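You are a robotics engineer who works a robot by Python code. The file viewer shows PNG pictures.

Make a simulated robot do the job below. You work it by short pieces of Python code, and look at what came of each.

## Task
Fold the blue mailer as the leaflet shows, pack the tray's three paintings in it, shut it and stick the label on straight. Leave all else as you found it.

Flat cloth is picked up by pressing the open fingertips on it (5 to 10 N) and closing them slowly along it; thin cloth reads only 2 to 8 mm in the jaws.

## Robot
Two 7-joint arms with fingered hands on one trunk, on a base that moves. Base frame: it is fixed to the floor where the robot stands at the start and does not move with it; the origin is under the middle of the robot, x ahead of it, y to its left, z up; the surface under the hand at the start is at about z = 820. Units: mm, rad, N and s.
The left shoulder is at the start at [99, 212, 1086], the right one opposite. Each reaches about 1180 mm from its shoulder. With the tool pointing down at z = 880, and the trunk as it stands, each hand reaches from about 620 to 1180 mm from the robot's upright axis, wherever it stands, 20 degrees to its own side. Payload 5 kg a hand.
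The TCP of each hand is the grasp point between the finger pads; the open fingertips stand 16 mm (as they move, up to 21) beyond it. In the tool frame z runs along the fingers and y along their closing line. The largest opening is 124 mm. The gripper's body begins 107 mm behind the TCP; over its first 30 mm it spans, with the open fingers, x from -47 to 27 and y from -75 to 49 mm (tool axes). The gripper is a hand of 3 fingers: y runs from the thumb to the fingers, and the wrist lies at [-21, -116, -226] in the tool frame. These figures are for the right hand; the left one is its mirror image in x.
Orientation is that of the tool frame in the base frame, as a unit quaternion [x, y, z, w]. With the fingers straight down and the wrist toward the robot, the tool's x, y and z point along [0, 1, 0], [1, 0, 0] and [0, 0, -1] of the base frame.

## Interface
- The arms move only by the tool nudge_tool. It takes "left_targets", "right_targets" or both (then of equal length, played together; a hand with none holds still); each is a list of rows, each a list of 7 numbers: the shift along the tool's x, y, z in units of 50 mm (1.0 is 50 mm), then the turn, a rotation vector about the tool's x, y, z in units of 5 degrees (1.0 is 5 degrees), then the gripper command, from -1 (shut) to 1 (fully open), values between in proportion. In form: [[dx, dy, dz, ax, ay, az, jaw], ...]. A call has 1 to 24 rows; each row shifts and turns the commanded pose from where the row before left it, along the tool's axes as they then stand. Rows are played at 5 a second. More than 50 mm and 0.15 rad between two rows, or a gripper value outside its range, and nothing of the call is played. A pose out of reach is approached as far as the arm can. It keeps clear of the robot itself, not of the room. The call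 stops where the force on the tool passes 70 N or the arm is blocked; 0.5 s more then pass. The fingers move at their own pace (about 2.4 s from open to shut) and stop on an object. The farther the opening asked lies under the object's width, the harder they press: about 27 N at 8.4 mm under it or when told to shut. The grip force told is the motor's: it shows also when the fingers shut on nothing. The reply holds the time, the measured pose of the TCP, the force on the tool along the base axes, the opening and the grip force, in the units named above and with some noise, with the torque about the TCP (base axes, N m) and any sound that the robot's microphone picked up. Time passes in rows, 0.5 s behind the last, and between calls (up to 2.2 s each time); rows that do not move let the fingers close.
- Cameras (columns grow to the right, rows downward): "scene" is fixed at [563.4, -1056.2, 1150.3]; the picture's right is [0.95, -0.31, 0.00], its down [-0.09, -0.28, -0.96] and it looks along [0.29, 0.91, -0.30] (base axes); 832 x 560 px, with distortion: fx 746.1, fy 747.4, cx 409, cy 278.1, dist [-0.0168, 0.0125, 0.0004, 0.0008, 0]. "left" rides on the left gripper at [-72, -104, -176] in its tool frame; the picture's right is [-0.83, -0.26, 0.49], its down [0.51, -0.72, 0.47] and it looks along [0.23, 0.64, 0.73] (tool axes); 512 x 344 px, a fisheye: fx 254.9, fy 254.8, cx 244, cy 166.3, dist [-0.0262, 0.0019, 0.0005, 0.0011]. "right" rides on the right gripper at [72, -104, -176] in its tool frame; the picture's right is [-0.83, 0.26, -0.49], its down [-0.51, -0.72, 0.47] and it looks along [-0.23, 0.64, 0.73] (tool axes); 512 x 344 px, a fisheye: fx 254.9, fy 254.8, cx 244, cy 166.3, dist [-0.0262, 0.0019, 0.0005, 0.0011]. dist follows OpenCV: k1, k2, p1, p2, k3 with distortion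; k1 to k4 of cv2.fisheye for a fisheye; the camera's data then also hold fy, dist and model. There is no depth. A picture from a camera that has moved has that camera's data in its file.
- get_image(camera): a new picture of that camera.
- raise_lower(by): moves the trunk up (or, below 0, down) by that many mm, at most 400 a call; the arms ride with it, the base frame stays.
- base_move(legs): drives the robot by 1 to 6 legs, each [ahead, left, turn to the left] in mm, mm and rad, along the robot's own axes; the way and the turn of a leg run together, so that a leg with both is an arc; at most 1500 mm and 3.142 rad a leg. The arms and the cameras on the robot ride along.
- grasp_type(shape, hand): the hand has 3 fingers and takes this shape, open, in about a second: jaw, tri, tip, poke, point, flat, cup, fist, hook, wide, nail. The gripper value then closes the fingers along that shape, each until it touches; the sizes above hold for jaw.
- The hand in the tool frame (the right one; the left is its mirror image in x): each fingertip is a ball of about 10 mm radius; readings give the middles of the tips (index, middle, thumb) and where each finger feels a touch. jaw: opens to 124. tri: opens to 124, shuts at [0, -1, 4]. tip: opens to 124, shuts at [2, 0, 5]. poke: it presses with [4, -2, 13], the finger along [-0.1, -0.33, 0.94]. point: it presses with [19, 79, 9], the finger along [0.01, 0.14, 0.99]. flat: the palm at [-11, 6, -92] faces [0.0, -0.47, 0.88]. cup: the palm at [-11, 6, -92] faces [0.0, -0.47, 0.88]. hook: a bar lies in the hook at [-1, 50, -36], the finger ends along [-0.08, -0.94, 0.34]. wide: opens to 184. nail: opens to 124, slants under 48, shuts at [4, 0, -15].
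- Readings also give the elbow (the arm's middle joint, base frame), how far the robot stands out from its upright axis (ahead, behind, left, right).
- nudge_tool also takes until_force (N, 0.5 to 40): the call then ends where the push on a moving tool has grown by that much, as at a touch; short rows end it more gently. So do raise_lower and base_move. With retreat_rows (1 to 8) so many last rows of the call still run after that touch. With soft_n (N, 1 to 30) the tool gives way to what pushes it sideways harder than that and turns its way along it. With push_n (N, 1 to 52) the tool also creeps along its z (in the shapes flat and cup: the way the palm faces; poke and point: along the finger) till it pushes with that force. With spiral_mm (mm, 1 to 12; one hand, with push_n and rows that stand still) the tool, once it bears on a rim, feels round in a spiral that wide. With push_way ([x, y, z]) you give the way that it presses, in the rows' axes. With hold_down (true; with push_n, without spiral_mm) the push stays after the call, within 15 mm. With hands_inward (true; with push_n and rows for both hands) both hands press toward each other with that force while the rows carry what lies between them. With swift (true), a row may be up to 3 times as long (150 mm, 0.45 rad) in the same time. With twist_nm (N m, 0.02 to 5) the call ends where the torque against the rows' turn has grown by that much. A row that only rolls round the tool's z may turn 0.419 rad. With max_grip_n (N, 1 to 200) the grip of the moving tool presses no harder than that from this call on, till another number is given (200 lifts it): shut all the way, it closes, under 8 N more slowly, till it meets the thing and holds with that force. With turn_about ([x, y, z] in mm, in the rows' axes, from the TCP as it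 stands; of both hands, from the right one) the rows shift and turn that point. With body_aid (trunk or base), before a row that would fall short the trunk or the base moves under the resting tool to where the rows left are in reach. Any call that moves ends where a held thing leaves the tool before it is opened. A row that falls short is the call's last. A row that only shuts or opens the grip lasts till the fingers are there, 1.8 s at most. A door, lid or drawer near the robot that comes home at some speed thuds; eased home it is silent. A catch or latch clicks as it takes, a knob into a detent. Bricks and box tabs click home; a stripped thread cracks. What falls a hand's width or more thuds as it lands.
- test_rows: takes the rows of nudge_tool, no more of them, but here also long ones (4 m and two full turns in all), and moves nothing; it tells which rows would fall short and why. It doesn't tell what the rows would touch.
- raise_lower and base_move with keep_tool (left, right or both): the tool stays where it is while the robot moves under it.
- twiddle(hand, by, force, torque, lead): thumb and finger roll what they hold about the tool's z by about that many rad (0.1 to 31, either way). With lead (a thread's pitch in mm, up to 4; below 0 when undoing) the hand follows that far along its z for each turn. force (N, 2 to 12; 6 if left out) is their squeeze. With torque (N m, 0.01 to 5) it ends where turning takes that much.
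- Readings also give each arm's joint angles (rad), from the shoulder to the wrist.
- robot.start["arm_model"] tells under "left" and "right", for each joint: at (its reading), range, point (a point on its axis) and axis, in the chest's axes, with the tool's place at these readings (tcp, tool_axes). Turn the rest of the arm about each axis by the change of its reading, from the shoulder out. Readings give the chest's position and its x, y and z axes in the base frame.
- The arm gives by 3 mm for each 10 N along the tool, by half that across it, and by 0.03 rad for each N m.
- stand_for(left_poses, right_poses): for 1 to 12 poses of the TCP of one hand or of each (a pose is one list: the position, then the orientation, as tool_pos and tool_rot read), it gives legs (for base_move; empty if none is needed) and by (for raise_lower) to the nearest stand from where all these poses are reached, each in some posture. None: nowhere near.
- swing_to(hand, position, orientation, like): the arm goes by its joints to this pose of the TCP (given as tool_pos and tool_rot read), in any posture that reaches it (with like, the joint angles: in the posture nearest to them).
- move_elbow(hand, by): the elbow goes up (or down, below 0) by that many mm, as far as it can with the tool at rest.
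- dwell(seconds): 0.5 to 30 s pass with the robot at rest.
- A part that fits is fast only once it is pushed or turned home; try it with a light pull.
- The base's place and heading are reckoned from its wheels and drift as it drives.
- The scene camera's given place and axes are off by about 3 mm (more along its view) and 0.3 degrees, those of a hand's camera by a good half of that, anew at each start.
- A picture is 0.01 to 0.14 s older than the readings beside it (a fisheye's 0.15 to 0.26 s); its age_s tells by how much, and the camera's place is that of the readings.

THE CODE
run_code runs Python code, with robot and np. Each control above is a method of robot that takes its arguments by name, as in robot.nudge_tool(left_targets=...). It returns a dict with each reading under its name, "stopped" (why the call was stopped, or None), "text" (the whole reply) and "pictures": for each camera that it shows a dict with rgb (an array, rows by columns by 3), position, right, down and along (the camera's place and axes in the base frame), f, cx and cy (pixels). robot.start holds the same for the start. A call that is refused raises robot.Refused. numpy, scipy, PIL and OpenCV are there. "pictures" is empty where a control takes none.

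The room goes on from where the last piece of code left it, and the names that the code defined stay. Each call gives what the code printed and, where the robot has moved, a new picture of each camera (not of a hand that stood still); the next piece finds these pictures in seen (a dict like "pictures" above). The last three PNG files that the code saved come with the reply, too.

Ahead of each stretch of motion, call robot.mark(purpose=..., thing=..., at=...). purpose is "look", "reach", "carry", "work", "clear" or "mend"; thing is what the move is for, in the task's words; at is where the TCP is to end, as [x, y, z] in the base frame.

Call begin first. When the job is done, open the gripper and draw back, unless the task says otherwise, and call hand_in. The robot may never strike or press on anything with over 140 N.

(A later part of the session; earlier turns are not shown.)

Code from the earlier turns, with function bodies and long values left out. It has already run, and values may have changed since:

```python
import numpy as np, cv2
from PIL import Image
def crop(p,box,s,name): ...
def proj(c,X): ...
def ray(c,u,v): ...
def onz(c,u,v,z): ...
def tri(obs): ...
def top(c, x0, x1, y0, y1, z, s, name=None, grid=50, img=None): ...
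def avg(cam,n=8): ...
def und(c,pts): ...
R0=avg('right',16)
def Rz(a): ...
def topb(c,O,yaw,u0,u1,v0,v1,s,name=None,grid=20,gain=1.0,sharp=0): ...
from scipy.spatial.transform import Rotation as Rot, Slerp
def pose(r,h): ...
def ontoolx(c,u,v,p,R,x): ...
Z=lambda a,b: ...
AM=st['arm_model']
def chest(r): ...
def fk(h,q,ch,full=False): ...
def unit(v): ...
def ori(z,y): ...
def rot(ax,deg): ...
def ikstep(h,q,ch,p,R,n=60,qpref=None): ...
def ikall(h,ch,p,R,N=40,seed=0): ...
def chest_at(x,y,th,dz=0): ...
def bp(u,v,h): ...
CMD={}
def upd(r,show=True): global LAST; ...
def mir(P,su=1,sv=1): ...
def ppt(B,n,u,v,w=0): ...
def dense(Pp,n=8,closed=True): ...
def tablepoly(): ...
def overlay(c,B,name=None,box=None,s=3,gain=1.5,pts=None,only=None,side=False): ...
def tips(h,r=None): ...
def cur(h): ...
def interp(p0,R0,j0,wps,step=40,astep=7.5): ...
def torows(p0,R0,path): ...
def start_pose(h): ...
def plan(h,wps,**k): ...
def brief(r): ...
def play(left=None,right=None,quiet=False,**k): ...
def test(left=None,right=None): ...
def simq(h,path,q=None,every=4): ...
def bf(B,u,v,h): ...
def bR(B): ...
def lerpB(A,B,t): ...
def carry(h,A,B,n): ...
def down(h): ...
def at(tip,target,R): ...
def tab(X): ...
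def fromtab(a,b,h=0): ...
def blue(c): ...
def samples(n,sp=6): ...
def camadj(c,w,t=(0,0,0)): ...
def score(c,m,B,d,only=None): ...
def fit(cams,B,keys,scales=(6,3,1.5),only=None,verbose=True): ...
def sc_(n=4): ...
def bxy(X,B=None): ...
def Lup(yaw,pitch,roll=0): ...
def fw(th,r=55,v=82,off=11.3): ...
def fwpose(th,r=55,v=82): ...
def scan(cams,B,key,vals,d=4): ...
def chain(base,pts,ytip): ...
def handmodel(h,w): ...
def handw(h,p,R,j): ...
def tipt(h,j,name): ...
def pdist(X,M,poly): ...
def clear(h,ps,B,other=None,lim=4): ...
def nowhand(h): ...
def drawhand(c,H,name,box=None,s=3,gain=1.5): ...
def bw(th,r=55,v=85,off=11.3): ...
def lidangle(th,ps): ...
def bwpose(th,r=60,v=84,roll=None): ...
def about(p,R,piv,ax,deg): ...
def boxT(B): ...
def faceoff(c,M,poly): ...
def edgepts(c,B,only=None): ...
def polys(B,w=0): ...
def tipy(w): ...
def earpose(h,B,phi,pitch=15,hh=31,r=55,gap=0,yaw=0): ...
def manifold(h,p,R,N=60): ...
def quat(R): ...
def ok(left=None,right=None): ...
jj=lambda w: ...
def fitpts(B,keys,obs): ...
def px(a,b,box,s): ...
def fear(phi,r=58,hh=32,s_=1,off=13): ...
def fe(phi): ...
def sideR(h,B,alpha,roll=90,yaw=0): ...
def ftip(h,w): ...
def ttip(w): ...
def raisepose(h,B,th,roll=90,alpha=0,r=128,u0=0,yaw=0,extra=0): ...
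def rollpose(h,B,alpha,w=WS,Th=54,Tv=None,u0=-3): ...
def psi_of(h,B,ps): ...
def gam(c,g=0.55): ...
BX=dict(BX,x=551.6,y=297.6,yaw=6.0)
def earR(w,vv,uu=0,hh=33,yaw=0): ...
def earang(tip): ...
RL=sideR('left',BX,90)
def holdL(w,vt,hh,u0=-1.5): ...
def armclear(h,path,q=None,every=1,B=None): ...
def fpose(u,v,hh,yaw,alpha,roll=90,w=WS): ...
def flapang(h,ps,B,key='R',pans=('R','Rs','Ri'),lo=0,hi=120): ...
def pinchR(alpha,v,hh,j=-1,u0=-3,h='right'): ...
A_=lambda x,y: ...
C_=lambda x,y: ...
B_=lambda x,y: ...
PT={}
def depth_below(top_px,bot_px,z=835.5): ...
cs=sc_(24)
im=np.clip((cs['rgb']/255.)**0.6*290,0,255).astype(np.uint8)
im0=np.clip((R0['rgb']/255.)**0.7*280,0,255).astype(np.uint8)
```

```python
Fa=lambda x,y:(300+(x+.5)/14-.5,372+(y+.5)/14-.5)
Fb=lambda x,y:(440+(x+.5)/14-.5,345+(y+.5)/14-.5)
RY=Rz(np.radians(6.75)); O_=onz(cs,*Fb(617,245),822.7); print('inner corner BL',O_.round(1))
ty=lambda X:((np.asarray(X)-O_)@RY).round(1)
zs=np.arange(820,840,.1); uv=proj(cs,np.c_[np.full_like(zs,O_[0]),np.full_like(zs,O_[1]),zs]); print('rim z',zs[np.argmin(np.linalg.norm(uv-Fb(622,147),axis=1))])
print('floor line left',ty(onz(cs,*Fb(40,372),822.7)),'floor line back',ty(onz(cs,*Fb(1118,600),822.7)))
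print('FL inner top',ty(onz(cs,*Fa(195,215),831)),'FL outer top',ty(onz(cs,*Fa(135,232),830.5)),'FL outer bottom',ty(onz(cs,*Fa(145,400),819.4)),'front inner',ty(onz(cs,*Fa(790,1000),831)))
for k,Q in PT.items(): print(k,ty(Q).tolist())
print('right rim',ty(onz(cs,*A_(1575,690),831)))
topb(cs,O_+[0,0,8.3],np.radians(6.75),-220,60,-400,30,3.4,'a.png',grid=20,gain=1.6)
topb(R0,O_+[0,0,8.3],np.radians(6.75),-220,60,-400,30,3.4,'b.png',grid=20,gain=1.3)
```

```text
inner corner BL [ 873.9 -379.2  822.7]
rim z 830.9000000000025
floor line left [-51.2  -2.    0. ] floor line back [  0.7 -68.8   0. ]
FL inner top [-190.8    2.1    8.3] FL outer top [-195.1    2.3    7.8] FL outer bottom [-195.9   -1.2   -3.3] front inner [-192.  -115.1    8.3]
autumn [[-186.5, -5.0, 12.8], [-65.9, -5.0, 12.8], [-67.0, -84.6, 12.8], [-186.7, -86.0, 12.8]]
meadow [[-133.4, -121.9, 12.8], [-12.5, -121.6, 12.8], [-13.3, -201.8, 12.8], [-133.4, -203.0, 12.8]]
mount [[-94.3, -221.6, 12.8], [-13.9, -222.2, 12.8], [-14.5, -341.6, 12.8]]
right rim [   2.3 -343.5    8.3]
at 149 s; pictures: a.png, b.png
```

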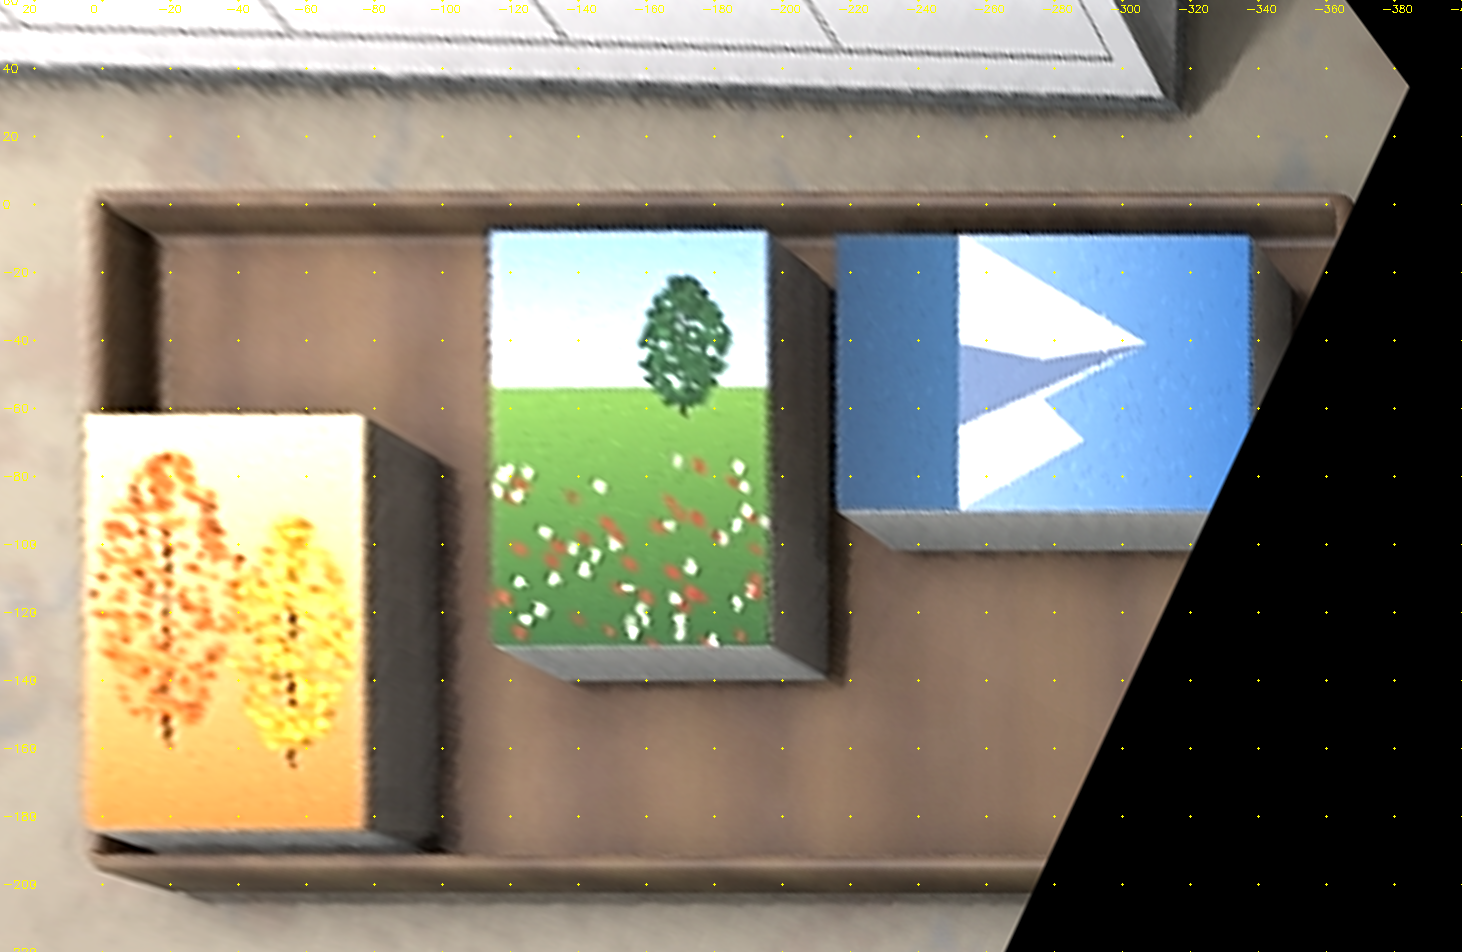

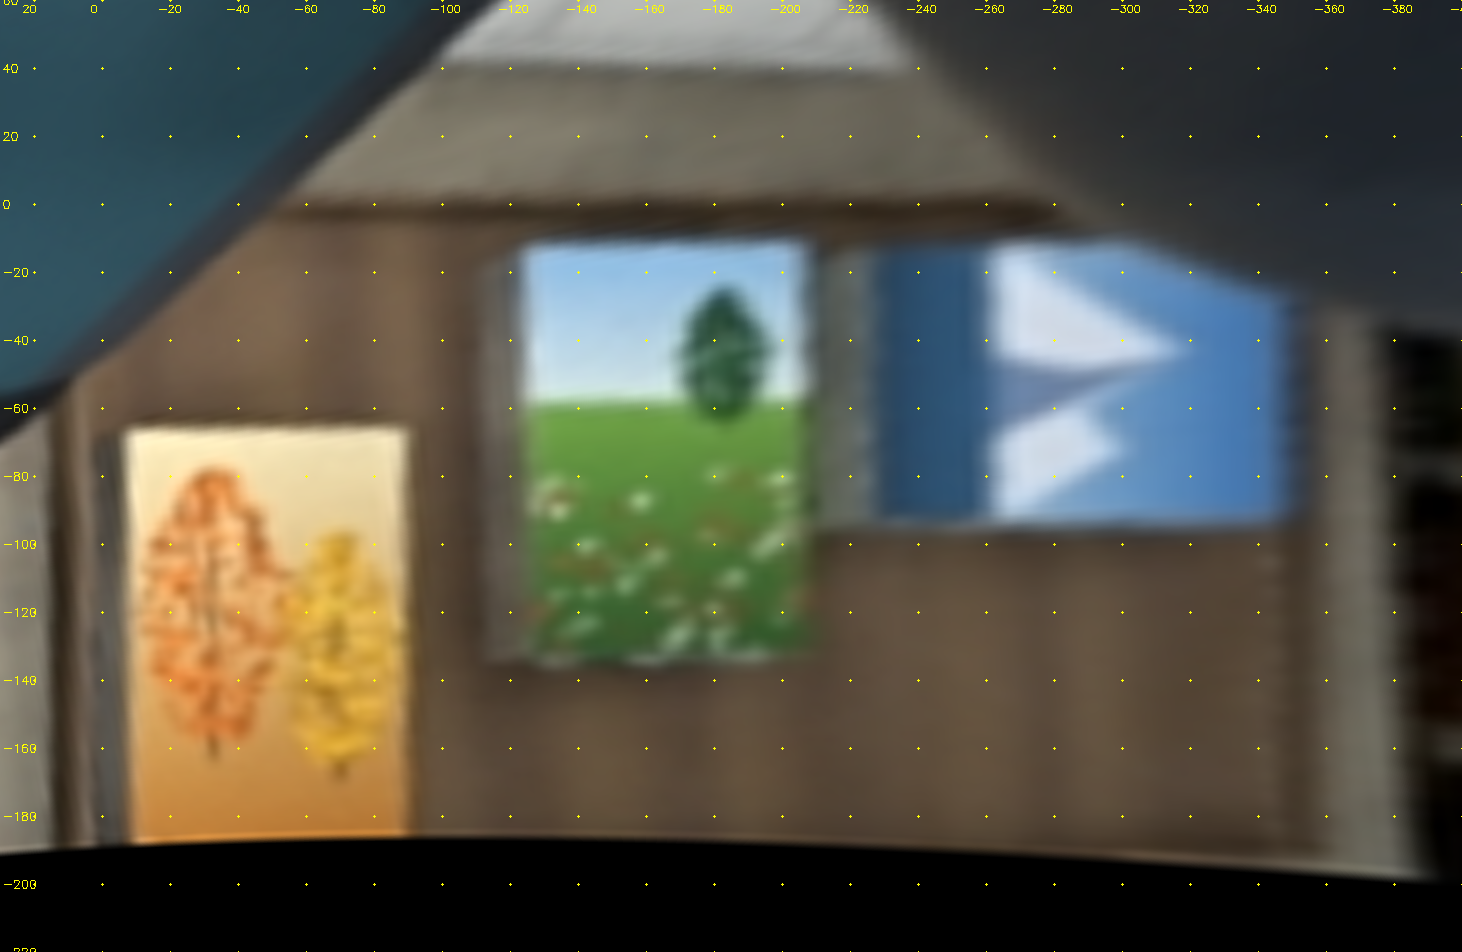

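```python
cl=avg('left',4)
crop(np.clip((cl['rgb']/255.)**0.7*290,0,255).astype(np.uint8),(0,0,512,344),3,'a.png')
top(cl,-900,1100,-2400,400,0,0.5,'b.png',grid=200,img=np.clip((cl['rgb']/255.)**0.7*290,0,255).astype(np.uint8))
B1=fit([cs,avg('right',3),cl],dict(BX,R=90,Rs=90,Ri=90),['x','y','yaw','D'])
for k,Q in PT.items(): print(k,tab((Q[0]+Q[2])/2))
print(tab([937,-77,892.5]), tab(bf(B1,0,0,0)), tab([-212.1,176.2,0]))
print(np.round(AM['right']['range'],2).tolist())
```

```text
{'x': 556.8, 'y': 298.9, 'yaw': 7.4, 'D': -22.0} score 374
autumn [ 122.37 -874.16   16.2 ]
meadow [ 169.1  -994.04   16.2 ]
mount [  181.2  -1114.69    16.2 ]
[ 366.07 -549.92   73.2 ] [  56.9  -113.75    1.4 ] [-721.61 -101.03 -819.3 ]
[[-1.15, 2.97], [-0.4, 2.57], [-2.57, 2.57], [0.03, 2.51], [-2.86, 2.86], [-2.01, 2.01], [-3.0, 3.0]]
at 149 s; pictures: a.png, b.png
```

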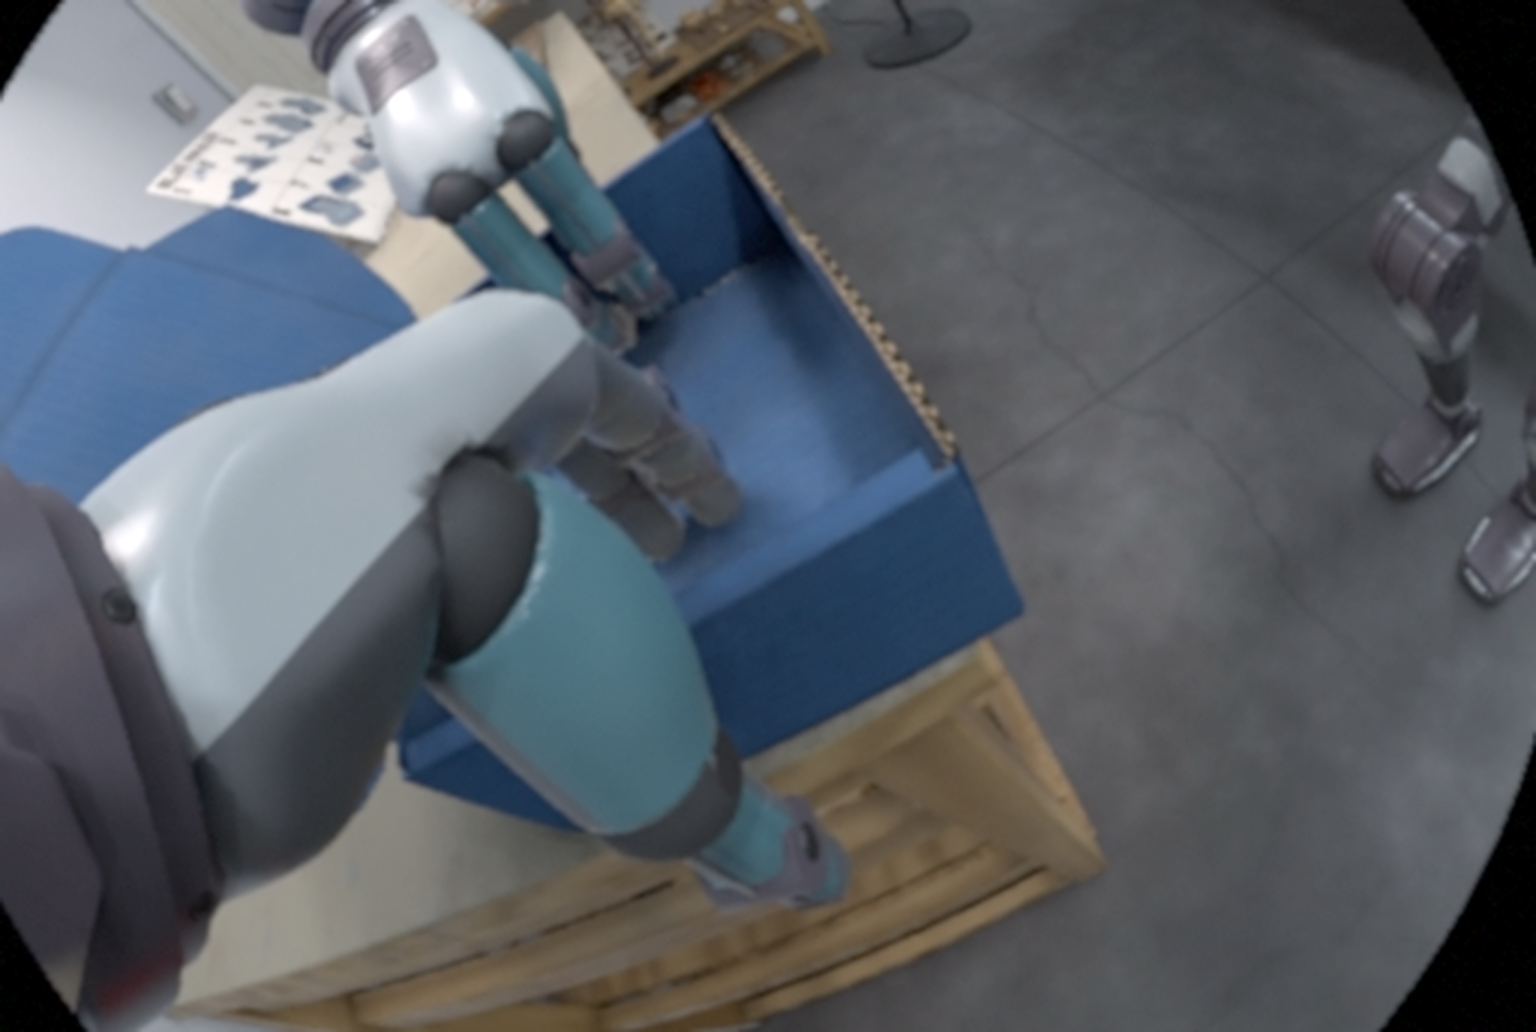

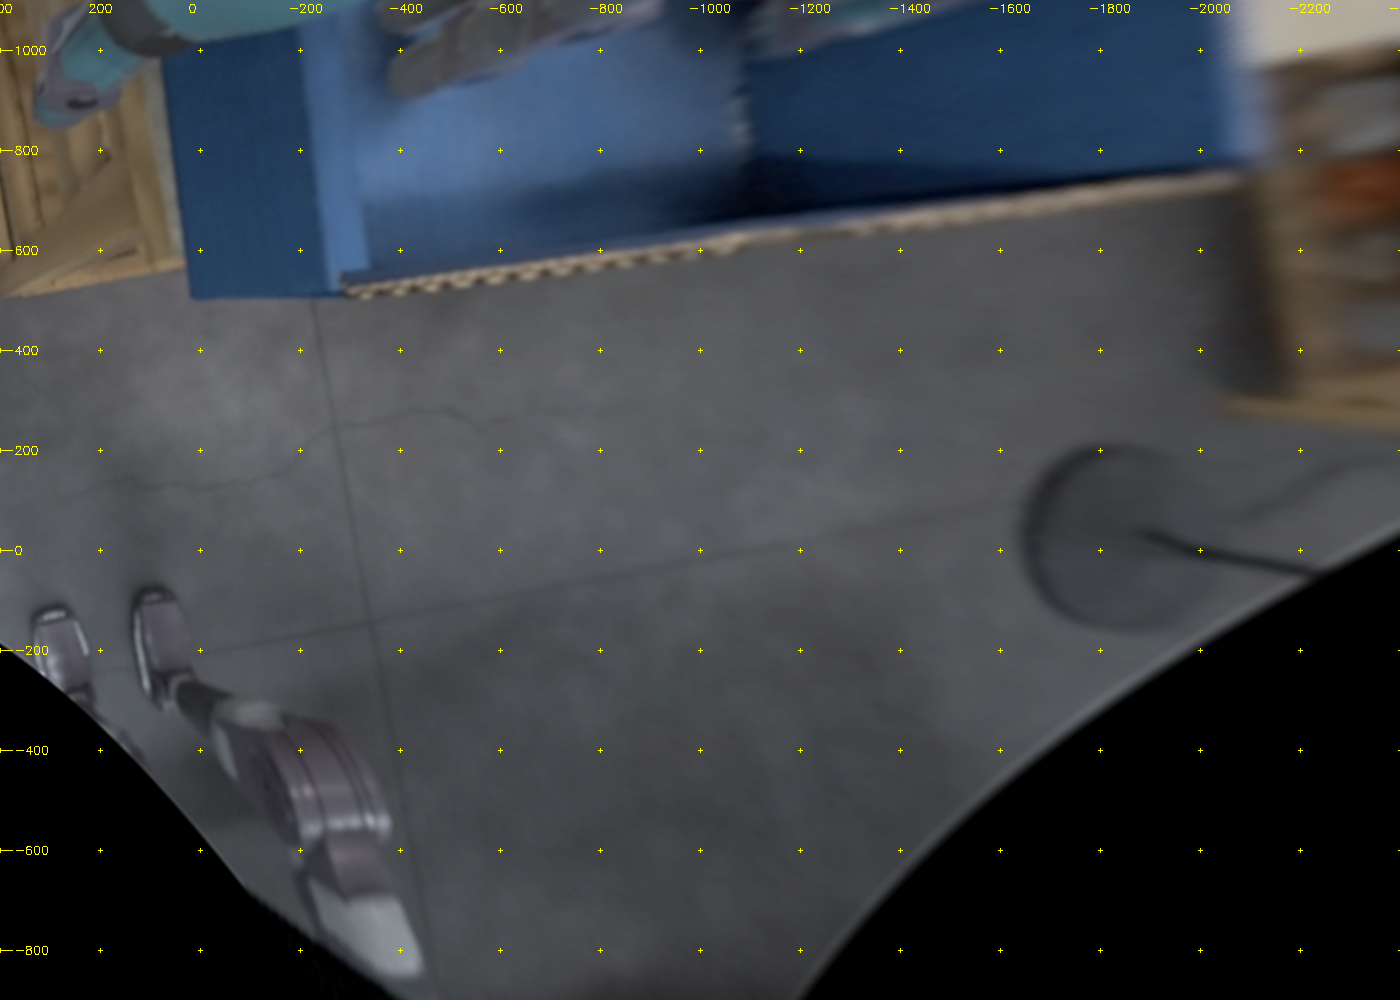

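```python
BX.update(x=556.8,y=298.9,yaw=7.35,D=-22.0,R=90,Rs=90,Ri=90,FR=91,BR=91,DR=0,T=0)
LEG=np.array([50,-440,0.]); SH=Rz(0.175)@LEG
BN=dict(BX,x=BX['x']+SH[0],y=BX['y']+SH[1]); print(tab(bf(BN,0,0,0)),bf(BN,0,0,0))
def flapR(h,B,psi,phi):
    s_=1 if h=='left' else -1; a=np.radians(psi)
    return bR(B)@rot([0,1,0],phi)@ori([np.sin(a),-s_*np.cos(a),0],[np.cos(a),s_*np.sin(a),0])
def flappose(h,B,sig,psi,phi,w=0,s=100,d=45,off=0):
    s_=1 if h=='left' else -1; k='DL' if h=='left' else 'DR'
    Rr=flapR(h,B,psi,phi); X=ppt(dict(B,**{k:sig}),k,147+s,s_*(96+d),off)
    return (at([0,0,3.5],X,Rr),Rr,jj(w))
def tuckR(B,pitch): return bR(B)@rot([0,1,0],-pitch)@ori([0,0,-1],[1,0,0])
def tuckpose(B,sig,pitch,w=0,d=40,v=0,off=0):
    Rr=tuckR(B,pitch); X=ppt(dict(B,T=sig),'T',295+d,v,off); return (at([0,0,3.5],X,Rr),Rr,jj(w))
def tr(e1,e2,z): X=O_+RY@np.array([e1,e2,0.]); X[2]=z; return X
RSTD=RY@ori([0,0,-1],[1,0,0]); RSIDE=RY@ori([0,0,-1],[0,1,0])
def shifted(P): return [(p-SH,R,j) for p,R,j in P]
def trial(left=None,right=None):
    a={h+'_targets':torows(*start_pose(h),shifted(P)) for h,P in (('left',left),('right',right)) if P}
    print(robot.test_rows(**a)['text'].split('\ntime')[0][:600])
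j9=jj(92); Rb=sideR('right',BN,90)
trial(right=[(bf(BN,0,-104,110),Rb,j9),(tr(-54,-282,900),RSTD,j9),(tr(-54,-282,838),RSTD,j9),(tr(-54,-282,930),RSTD,j9),(bf(BN,5,0,120),Rb,j9),(bf(BN,5,0,18),Rb,j9),(bf(BN,5,0,120),Rb,j9),(tr(-73,-162,838),RSIDE,j9),(bf(BN,5,0,120),Rb,j9),(tr(-126,-45,838),RSIDE,j9)])
up=lambda ps,dz:(ps[0]+[0,0,dz],ps[1],ps[2])
BT=dict(BN,T=78)
def seqF(h): return [flappose(h,BT,0,15,24,50,d=110),flappose(h,BT,0,15,24),flappose(h,BT,45,45,24),flappose(h,BT,95,68,24),flappose(h,dict(BT,D=15),95,68,12),flappose(h,dict(BT,D=50),92,68,0)]
SR=[(bf(BN,0,-104,120),Rb,j9),up(tuckpose(BN,0,0,60),40),tuckpose(BN,0,0),tuckpose(BN,60,40),tuckpose(BN,118,70),tuckpose(BN,80,50,60,d=90)]+seqF('right')
SL=[seqF('left')[0]]*6+seqF('left')
trial(left=SL,right=SR)
for h,S_ in (('left',SL),('right',SR)):
    P=shifted(plan(h,[(p+0,R,j) for p,R,j in S_])) if False else interp(*start_pose(h),0,shifted(S_))
    simq(h,P,every=7); print()
```

```text
[ 107.12 -553.69    1.4 ] [ 682.64 -125.67  820.7 ]
every row is in reach
right fingertips at the last pose, as now bent (base frame): [[618.0, -3.0, 835.0], [640.0, 1.0, 836.0], [628.0, -26.0, 836.0]]
every row is in reach
left fingertips at the last pose, as now bent (base frame): [[536.0, 447.0, 930.0], [536.0, 448.0, 905.0], [503.0, 327.0, 918.0]]
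right fingertips at the last pose, as now bent (base frame): [[548.0, 191.0, 935.0], [548.0, 189.0, 912.0], [536.0, 211.0, 928.0]]
0 [ 1.63  0.51 -0.69  1.51  1.56 -1.56 -0.73] elbow(table) [-247.  328.   55.] err 0.000
7 [ 1.54  0.55 -0.49  1.39  1.72 -1.37 -0.13] elbow(table) [-275.  351.   34.] err 0.000
14 [ 1.41  0.65 -0.39  1.53  1.62 -1.03  0.74] elbow(table) [-326.  392.   11.] err 0.000
21 [ 1.39  0.72 -0.4   1.65  1.37 -0.9   1.45] elbow(table) [-344.  416.   18.] err 0.000
28 [ 1.4   0.67 -0.51  1.9   0.78 -1.    2.  ] elbow(table) [-330.  397.   10.] err 0.000
35 [ 1.47  0.48 -0.8   2.15 -0.14 -1.69  2.46] elbow(table) [-282.  313.   -9.] err 0.000
38 [ 1.22  0.6  -0.95  2.25 -0.63 -1.48  2.74] elbow(table) [-376.  360.  -65.] err 0.000

0 [ 1.72  0.64 -0.79  1.61  1.59 -1.56 -0.7 ] elbow(table) [-256. -574.  101.] err 0.000
7 [ 1.94  0.55 -0.82  1.58  1.31 -1.51 -0.01] elbow(table) [-209. -538.  179.] err 0.000
14 [ 2.2   0.29 -0.98  1.28  0.85 -1.71  0.79] elbow(table) [-155. -420.  284.] err 0.000
21 [ 1.98  0.52 -1.13  1.91  0.21 -1.47  1.17] elbow(table) [-198. -521.  187.] err 0.000
28 [ 1.94  0.56 -1.15  2.08  0.01 -1.53  1.22] elbow(table) [-209. -536.  170.] err 0.000
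35 [ 1.64  0.78 -0.74  2.01  0.56 -1.16  1.61] elbow(table) [-305. -630.   99.] err 0.000
42 [ 1.37  0.88 -0.49  1.74  1.36 -0.76  1.59] elbow(table) [-385. -669.   52.] err 0.000
49 [ 1.47  0.68 -0.66  2.1   0.29 -1.42  2.42] elbow(table) [-314. -593.   30.] err 0.000
56 [ 1.3   0.66 -1.05  2.27 -0.62 -1.63  2.82] elbow(table) [-361. -580.  -33.] err 0.000
at 149 s; pictures: scene
```

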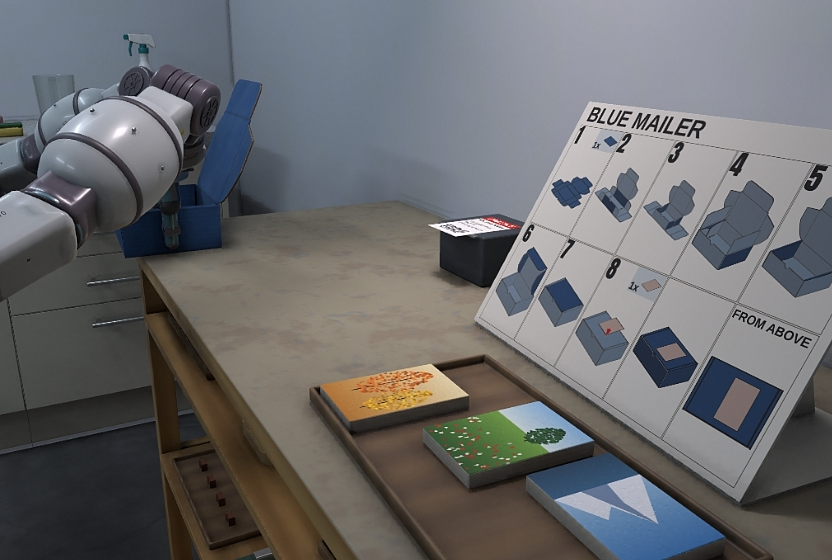

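```python
LY=10.6; RLB=Rz(np.radians(LY)); LFRONT=np.array([936.5,-77.5,892.5])
def labR(pitch,yaw=0): return RLB@rot([0,0,1],yaw)@rot([0,1,0],pitch)@ori([1,0,0],[0,0,-1])
pk=(at([0,0,3.5],LFRONT+RLB@[12,0,0],labR(12)),labR(12),-1)
pl2=(at([0,0,3.5],bf(BN,-42,-20,112),labR(22)),labR(22),-1)
for h,sg in (('right',1),('left',-1)):
    R1=RLB@ori([1,0,0],[0,0,1]); Rm=RLB@rot([0,1,0],20)@ori([1,0,0],[0,sg,0]); Rm2=RLB@rot([0,1,0],20)@ori([1,0,0],[0,-sg,0])
    for nm,RM in (('inward',Rm),('outward',Rm2)):
        S_=[(bf(BN,0,-sg*60,160),RM,0),(bf(BN,150,0,140),labR(15),0),pk,pl2]
        print(h,nm); trial(**{h:S_}); simq(h,interp(*start_pose(h),0,shifted(S_)),every=9)
```

```text
right inward
every row is in reach
right fingertips at the last pose, as now bent (base frame): [[514.0, 266.0, 922.0], [508.0, 288.0, 922.0], [520.0, 274.0, 945.0]]
0 [ 1.67  0.67 -0.79  1.7   1.51 -1.48 -0.73] elbow(table) [-271. -586.   89.] err 0.000
9 [ 1.48  0.79 -0.72  2.22  0.74 -0.9  -0.83] elbow(table) [-340. -634.   52.] err 0.000
18 [ 1.98  0.59 -1.16  1.84  0.95 -1.34 -1.67] elbow(table) [-213. -548.  186.] err 0.000
27 [ 2.05  0.37 -1.39  1.42  0.82 -1.31 -2.08] elbow(table) [-167. -451.  204.] err 0.000
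34 [ 2.06  0.58 -1.32  2.13  1.01 -1.73 -1.72] elbow(table) [-205. -543.  215.] err 0.000
right outward
right hand would fall short: row 2, 3, 4 (row 2: joint 2, 7 at its end (1 is at the shoulder); short by 16.0 mm and 0.157 rad; another posture of the arm reaches the last pose; with body_aid the robot looks for a place from which the rows are in reach)
right fingertips at the last pose, as now bent (base frame): [[514.0, 266.0, 922.0], [508.0, 288.0, 922.0], [520.0, 274.0, 945.0]]
0 [ 1.64  0.67 -0.76  1.66  1.56 -1.46 -0.63] elbow(table) [-277. -587.   79.] err 0.000
9 [ 1.2   0.75 -0.46  2.1   0.86 -0.86  0.55] elbow(table) [-401. -626.  -20.] err 0.000
18 [ 0.94 -0.01 -0.33  2.28 -0.52 -1.25  1.37] elbow(table) [-444. -295. -180.] err 0.000
27 [ 1.19 -0.34 -0.33  1.94 -0.97 -1.75  2.22] elbow(table) [-355. -138.  -94.] err 0.000
36 [ 1.43 -0.4   0.02  1.66 -0.47 -1.78  3.  ] elbow(table) [-280. -124.  -15.] err 0.183
45 [ 1.27 -0.4  -0.08  1.86 -0.48 -1.9   3.  ] elbow(table) [-331. -121.  -66.] err 0.152
48 [ 1.17 -0.4  -0.19  2.14 -0.57 -2.01  3.  ] elbow(table) [-367. -117.  -92.] err 0.252
left inward
every row is in reach
left fingertips at the last pose, as now bent (base frame): [[493.0, 278.0, 864.0], [497.0, 253.0, 864.0], [541.0, 274.0, 980.0]]
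0 [ 1.62  0.54 -0.71  1.64  1.47 -1.52 -0.8 ] elbow(table) [-253.  338.   56.] err 0.000
9 [ 1.45  0.66 -0.68  2.21  0.66 -1.01 -0.85] elbow(table) [-318.  390.   17.] err 0.000
18 [ 1.95  0.49 -1.13  1.8   0.88 -1.4  -1.64] elbow(table) [-195.  310.  171.] err 0.000
27 [ 2.04  0.31 -1.36  1.38  0.78 -1.35 -2.06] elbow(table) [-160.  225.  195.] err 0.000
34 [ 2.03  0.42 -1.3   2.05  0.97 -1.81 -1.66] elbow(table) [-175.  275.  199.] err 0.000
left outward
every row is in reach
left fingertips at the last pose, as now bent (base frame): [[493.0, 278.0, 864.0], [497.0, 253.0, 864.0], [541.0, 274.0, 980.0]]
0 [ 1.69  0.48 -0.77  1.51  1.53 -1.66 -0.87] elbow(table) [-230.  314.   74.] err 0.000
9 [ 2.23  0.31 -1.53  1.38  1.66 -1.97 -1.51] elbow(table) [-155.  225.  281.] err 0.000
18 [ 2.57  0.18 -2.04  1.75  1.35 -1.98 -2.15] elbow(table) [-172.  166.  423.] err 0.000
27 [ 2.37  0.35 -1.76  1.88  0.81 -1.96 -2.46] elbow(table) [-166.  246.  333.] err 0.000
36 [ 1.88  0.28 -1.02  1.6   0.63 -1.69 -2.14] elbow(table) [-172.  214.  133.] err 0.000
45 [ 1.79  0.31 -1.03  1.8   0.64 -1.8  -2.04] elbow(table) [-189.  232.   96.] err 0.000
48 [ 1.86  0.35 -1.11  2.05  0.83 -1.96 -1.78] elbow(table) [-183.  248.  125.] err 0.000
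at 149 s; pictures: scene
```

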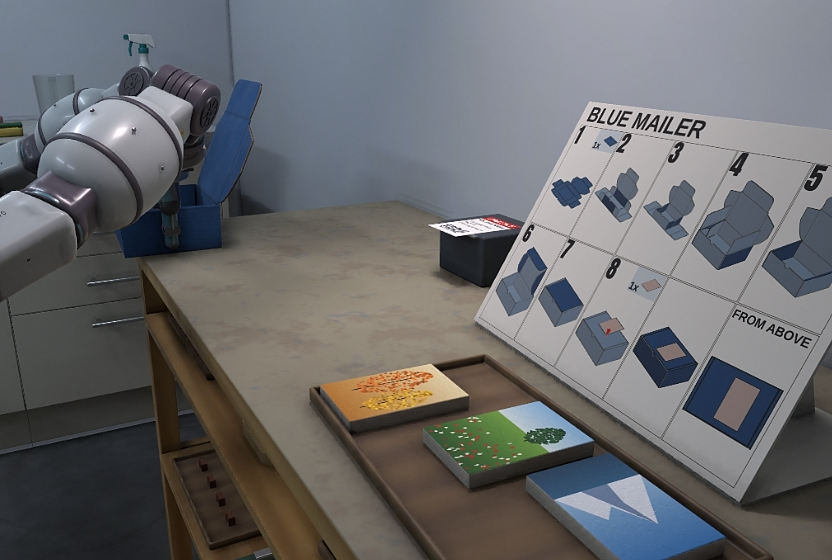

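```python
CMD['left']=start_pose('left')
pw=flappose('left',BX,0,15,24,50,d=115)
wp=[holdL(104,84,40)+(15,),holdL(104,90,100), (bf(BX,15,190,135),Rot.from_matrix(RL).__mul__(Rot.from_rotvec(0.4*Rot.from_matrix(RL.T@pw[1]).as_rotvec())).as_matrix(),jj(80)), pw]
PL=plan('left',wp)
p,R=start_pose('right'); PR=[(p,R,-1)]*3+[(p+[0,0,2],R,-1),(p+[0,0,3.5],R,-1)]
HR=nowhand('right')
print(len(PL),ok(left=PL),[ (i,c) for i,c in enumerate(clear('left',ps,BX,HR,lim=6) for ps in PL) if c])
```

```text
24 True []
at 149 s; pictures: scene
```

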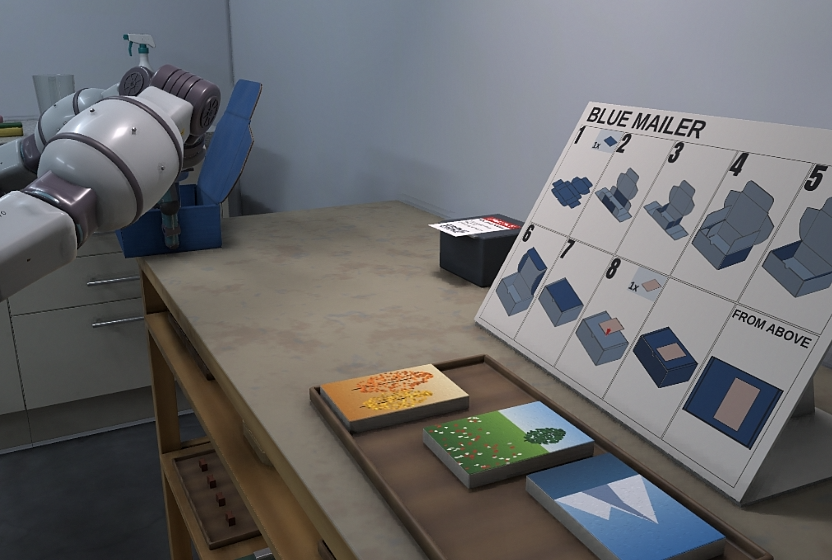

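```python
robot.mark(purpose='clear',thing='blue mailer',at=list(map(float,PL[-1][0])))
r=play(left=PL,right=PR)
cl=avg('left',4); cr=avg('right',4); cs=sc_(4)
B1=fit([cs,cr,cl],BX,['x','y','yaw','D','DL'])
overlay(cl,B1,'c.png',box=[0,0,512,344],s=2,side=True)
overlay(cr,B1,'b.png',box=[80,20,400,330],s=2.3,side=True)
```

```text
t=155.4 stopped=None
 left pos [648.5, 522.2, 978.6] F [0.1, -0.2, 0.2] w 50.4 g 0.1 elbow [72.3, 752.9, 843.7] q [ 1.4   0.73 -0.42  1.65  1.37 -0.91  1.45]
 right pos [566.4, 192.4, 847.0] F [-0.2, -0.8, -0.8] w 11.5 g 27.0 elbow [321.6, -213.8, 911.1] q [ 1.68  0.65 -0.81  1.63  1.57 -1.53 -0.71]
  | right_touch: [[7.8, 7.0, 3.7], [-14.7, 4.6, 2.0], [0.4, -4.2, 1.7]]
  | left joints allow a turn about the tool's z of: [2.967, -2.443]
  | right joints allow a turn about the tool's z of: [3.491, -2.443]
{'x': 557.6, 'y': 298.1, 'yaw': 7.2, 'D': -21.6, 'DL': -8.2} score 394
c.png box [0, 0, 512, 344] s 2
b.png box [80, 20, 400, 330] s 2.3
at 155 s; pictures: scene, left, c.png, b.png
```

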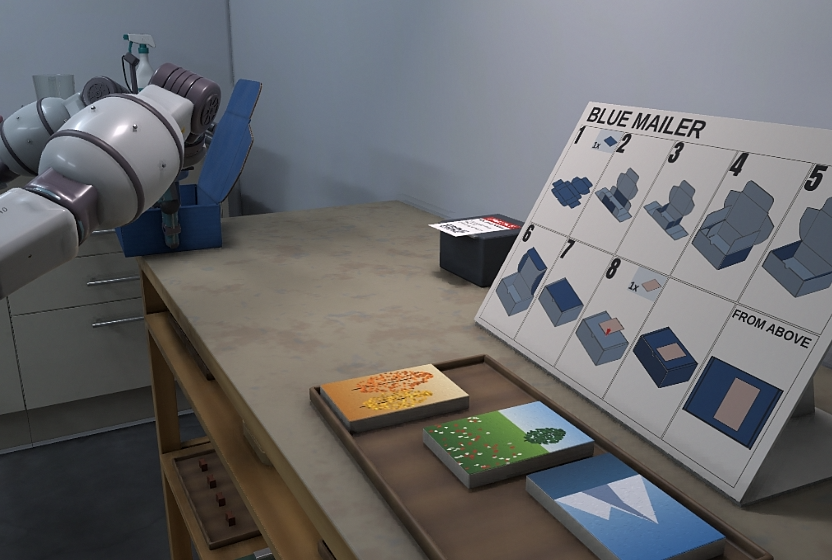

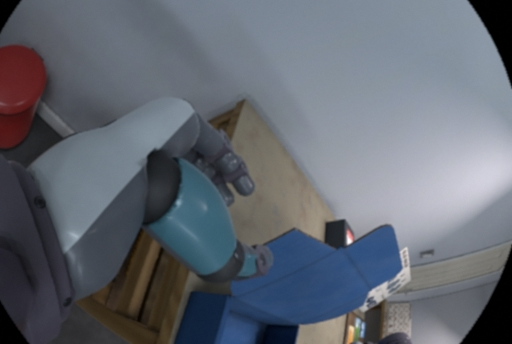

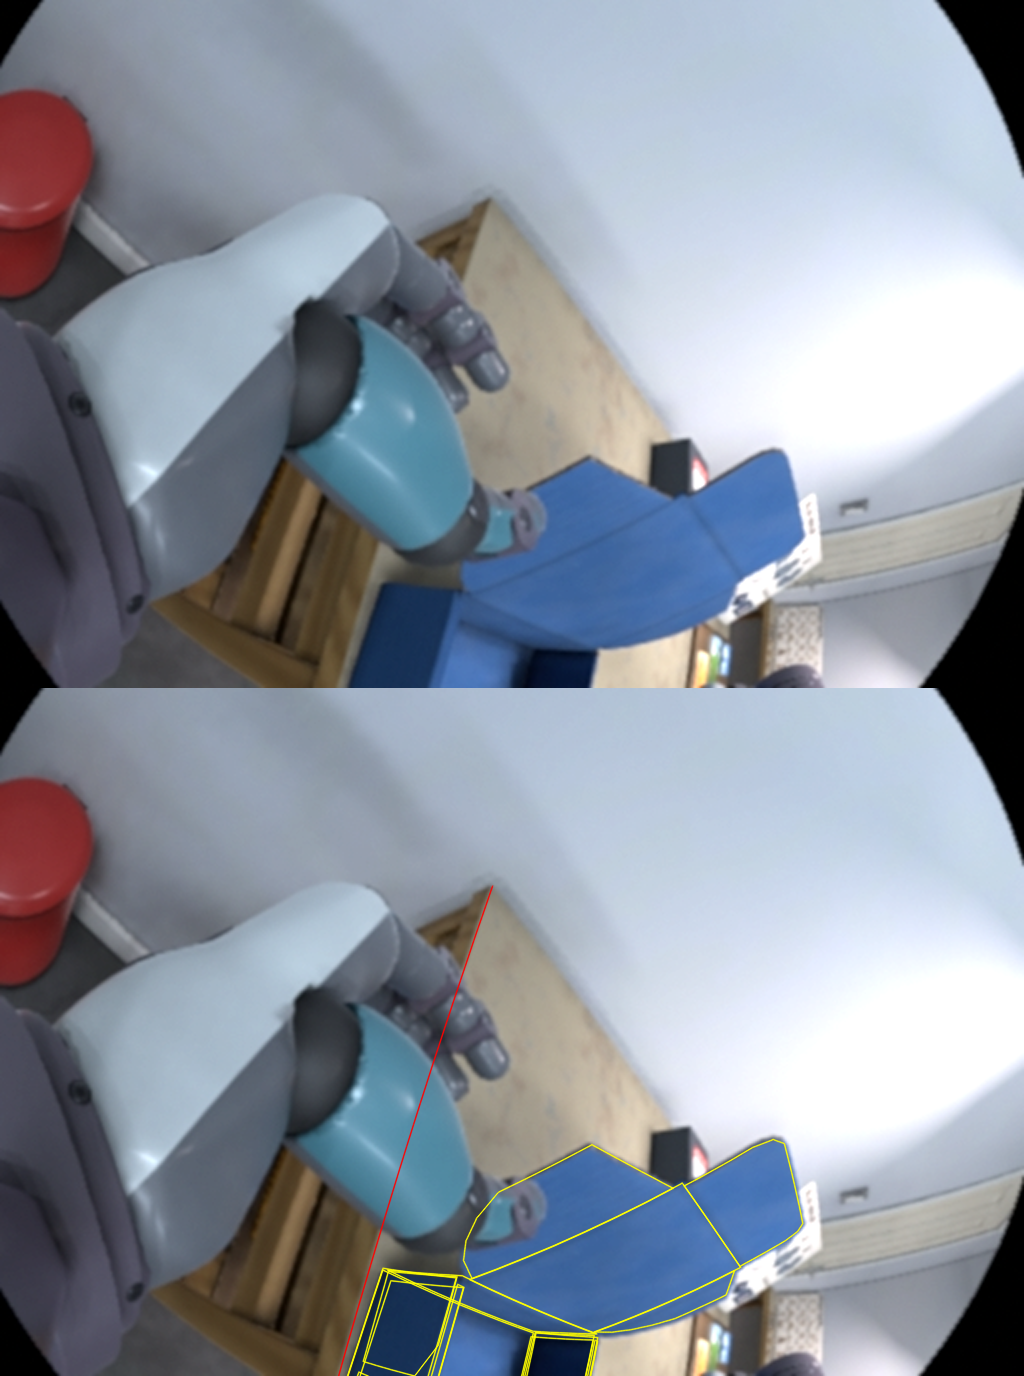

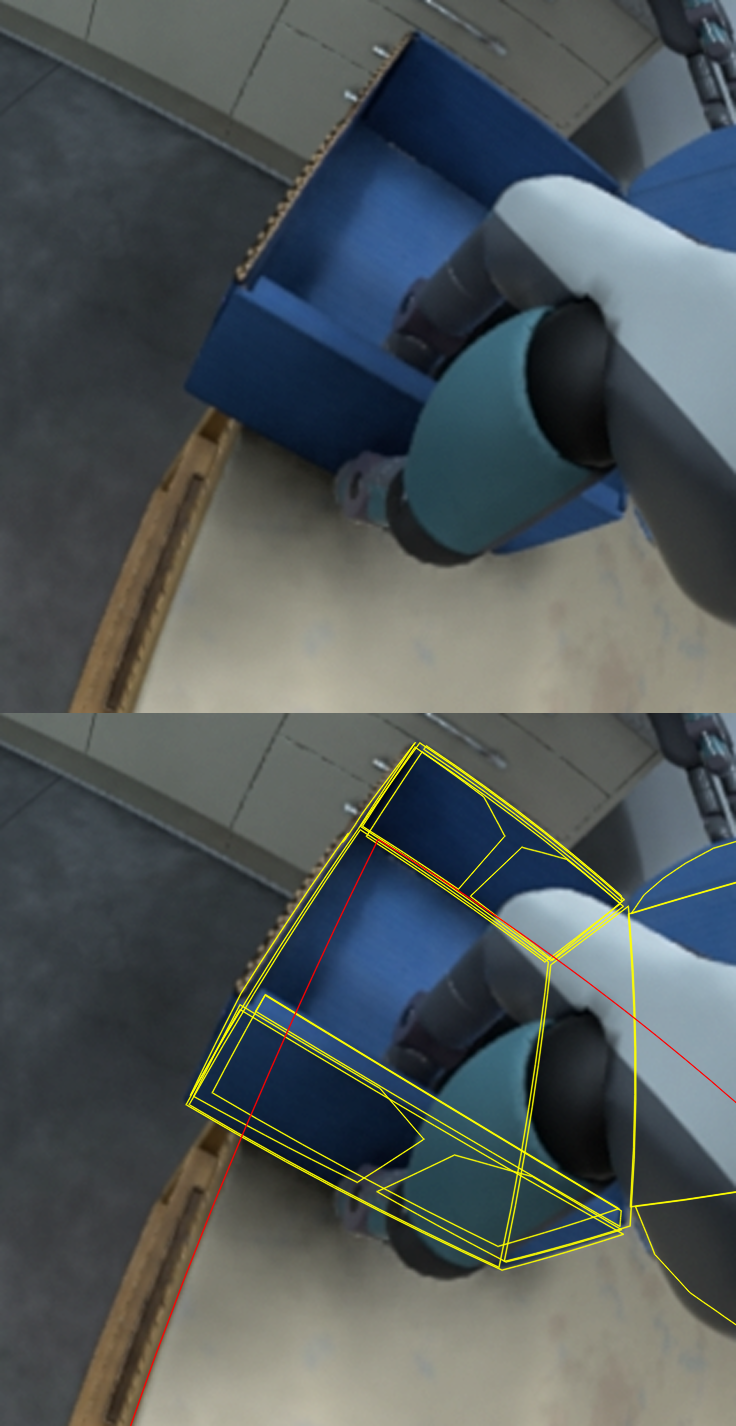

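```python
cr=avg('right',16)
im=np.clip((cr['rgb']/255.)**0.6*330,0,255).astype(np.uint8)
c2=dict(cr,rgb=im)
pts=[bf(BX,u,v,1.3) for u in (-60,-20,20) for v in (98.4,88.4,78.4)]
s=9; box=(215,25,345,135)
o=cv2.resize(im[box[1]:box[3],box[0]:box[2]],None,fx=s,fy=s,interpolation=cv2.INTER_CUBIC)
for q in (proj(cr,np.array(pts))-box[:2]+0.5)*s-0.5: cv2.drawMarker(o,(int(q[0]),int(q[1])),(255,255,0),cv2.MARKER_CROSS,9,1)
for q in (proj(cr,np.array([bf(BX,u,v,74.4) for u in (-60,-20,20) for v in (98.4,110)]))-box[:2]+0.5)*s-0.5: cv2.drawMarker(o,(int(q[0]),int(q[1])),(255,0,0),cv2.MARKER_CROSS,9,1)
Image.fromarray(o).save('a.png')
```

```text
at 155 s; pictures: a.png
```

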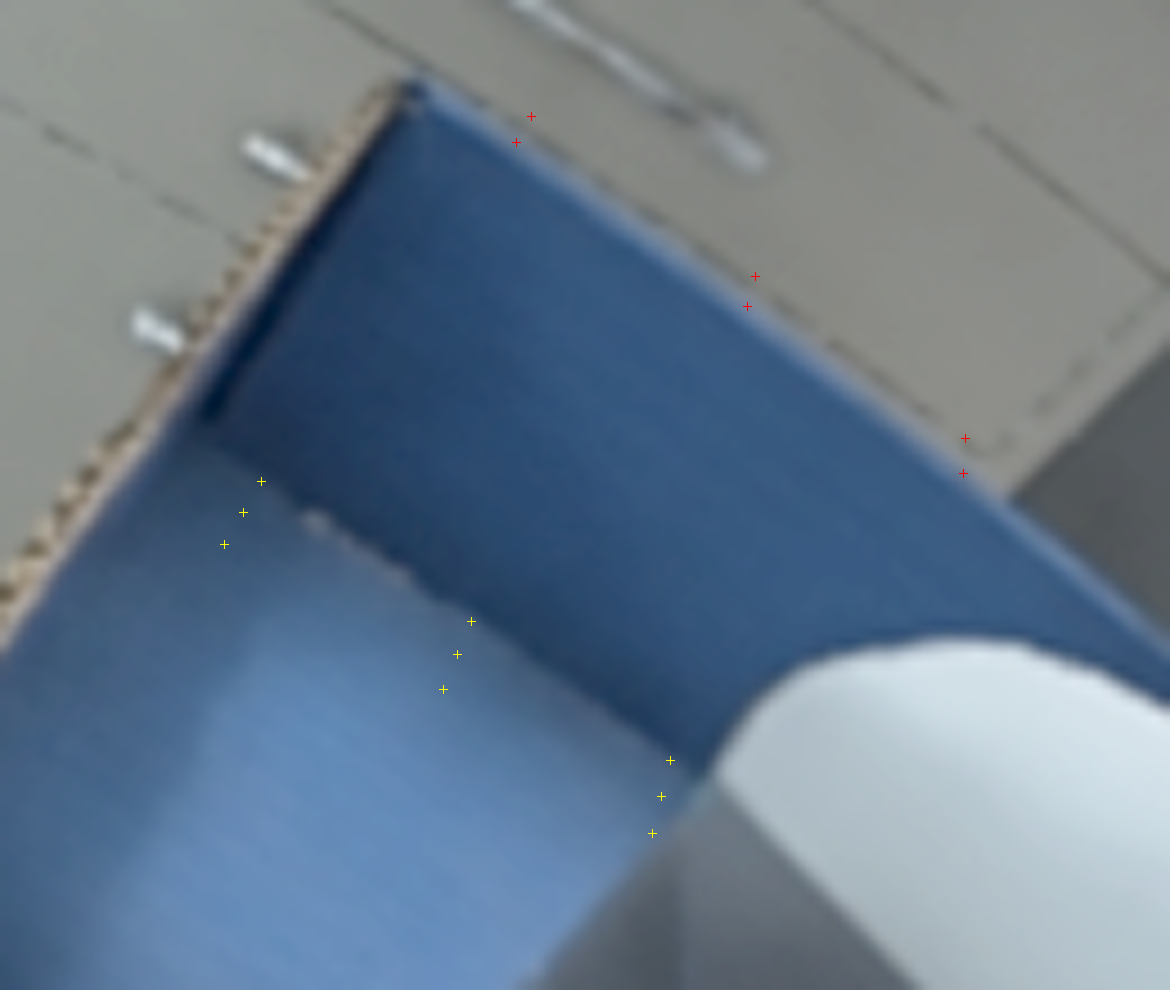

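```python
p0,R0_=cur('right')
robot.mark(purpose='carry',thing='blue mailer',at=list(map(float,p0+SH)))
r=upd(robot.base_move(legs=[[50,-440,0]]),False); brief(r); print(r['robot x, y, heading'])
CMD.clear()
cl=avg('left',4); cr=avg('right',4); cs=sc_(4)
d_=cur('right')[0]-p0; BN=dict(BX,x=BX['x']+d_[0],y=BX['y']+d_[1])
Bh=fit([cr,cl],BN,['x','y','yaw','D']); Bs=fit([cs],BN,['x','y','yaw','D'])
overlay(cs,Bh,'a.png',s=None,side=True)
overlay(cr,Bh,'b.png',box=[0,0,512,344],s=2,side=True)
overlay(cl,Bh,'c.png',box=[0,0,512,344],s=2,side=True)
```

```text
t=159.9 stopped=None
 left pos [770.7, 106.0, 978.7] F [-0.5, -0.3, 0.0] w 50.4 g 0.1 elbow [192.3, 337.8, 845.7] q [ 1.4   0.73 -0.42  1.65  1.37 -0.91  1.44]
 right pos [688.4, -223.2, 846.6] F [-0.1, -0.6, -1.2] w 11.6 g 26.4 elbow [442.9, -631.0, 909.0] q [ 1.68  0.65 -0.81  1.62  1.57 -1.53 -0.71]
  | right_touch: [[7.8, 5.7, 3.5], [-14.3, 4.5, 3.0], [0.4, -4.5, 2.8]]
[-87.4, -238.4, 0.173]
{'x': 680.7, 'y': -115.0, 'yaw': 4.8, 'D': -21.2} score 209
{'x': 703.2, 'y': -122.4, 'yaw': -6.9, 'D': -23.1} score 74
a.png box [166, 66, 431, 366] s 3.33
b.png box [0, 0, 512, 344] s 2
c.png box [0, 0, 512, 344] s 2
at 160 s; pictures: scene, right, left, a.png, b.png, c.png
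```

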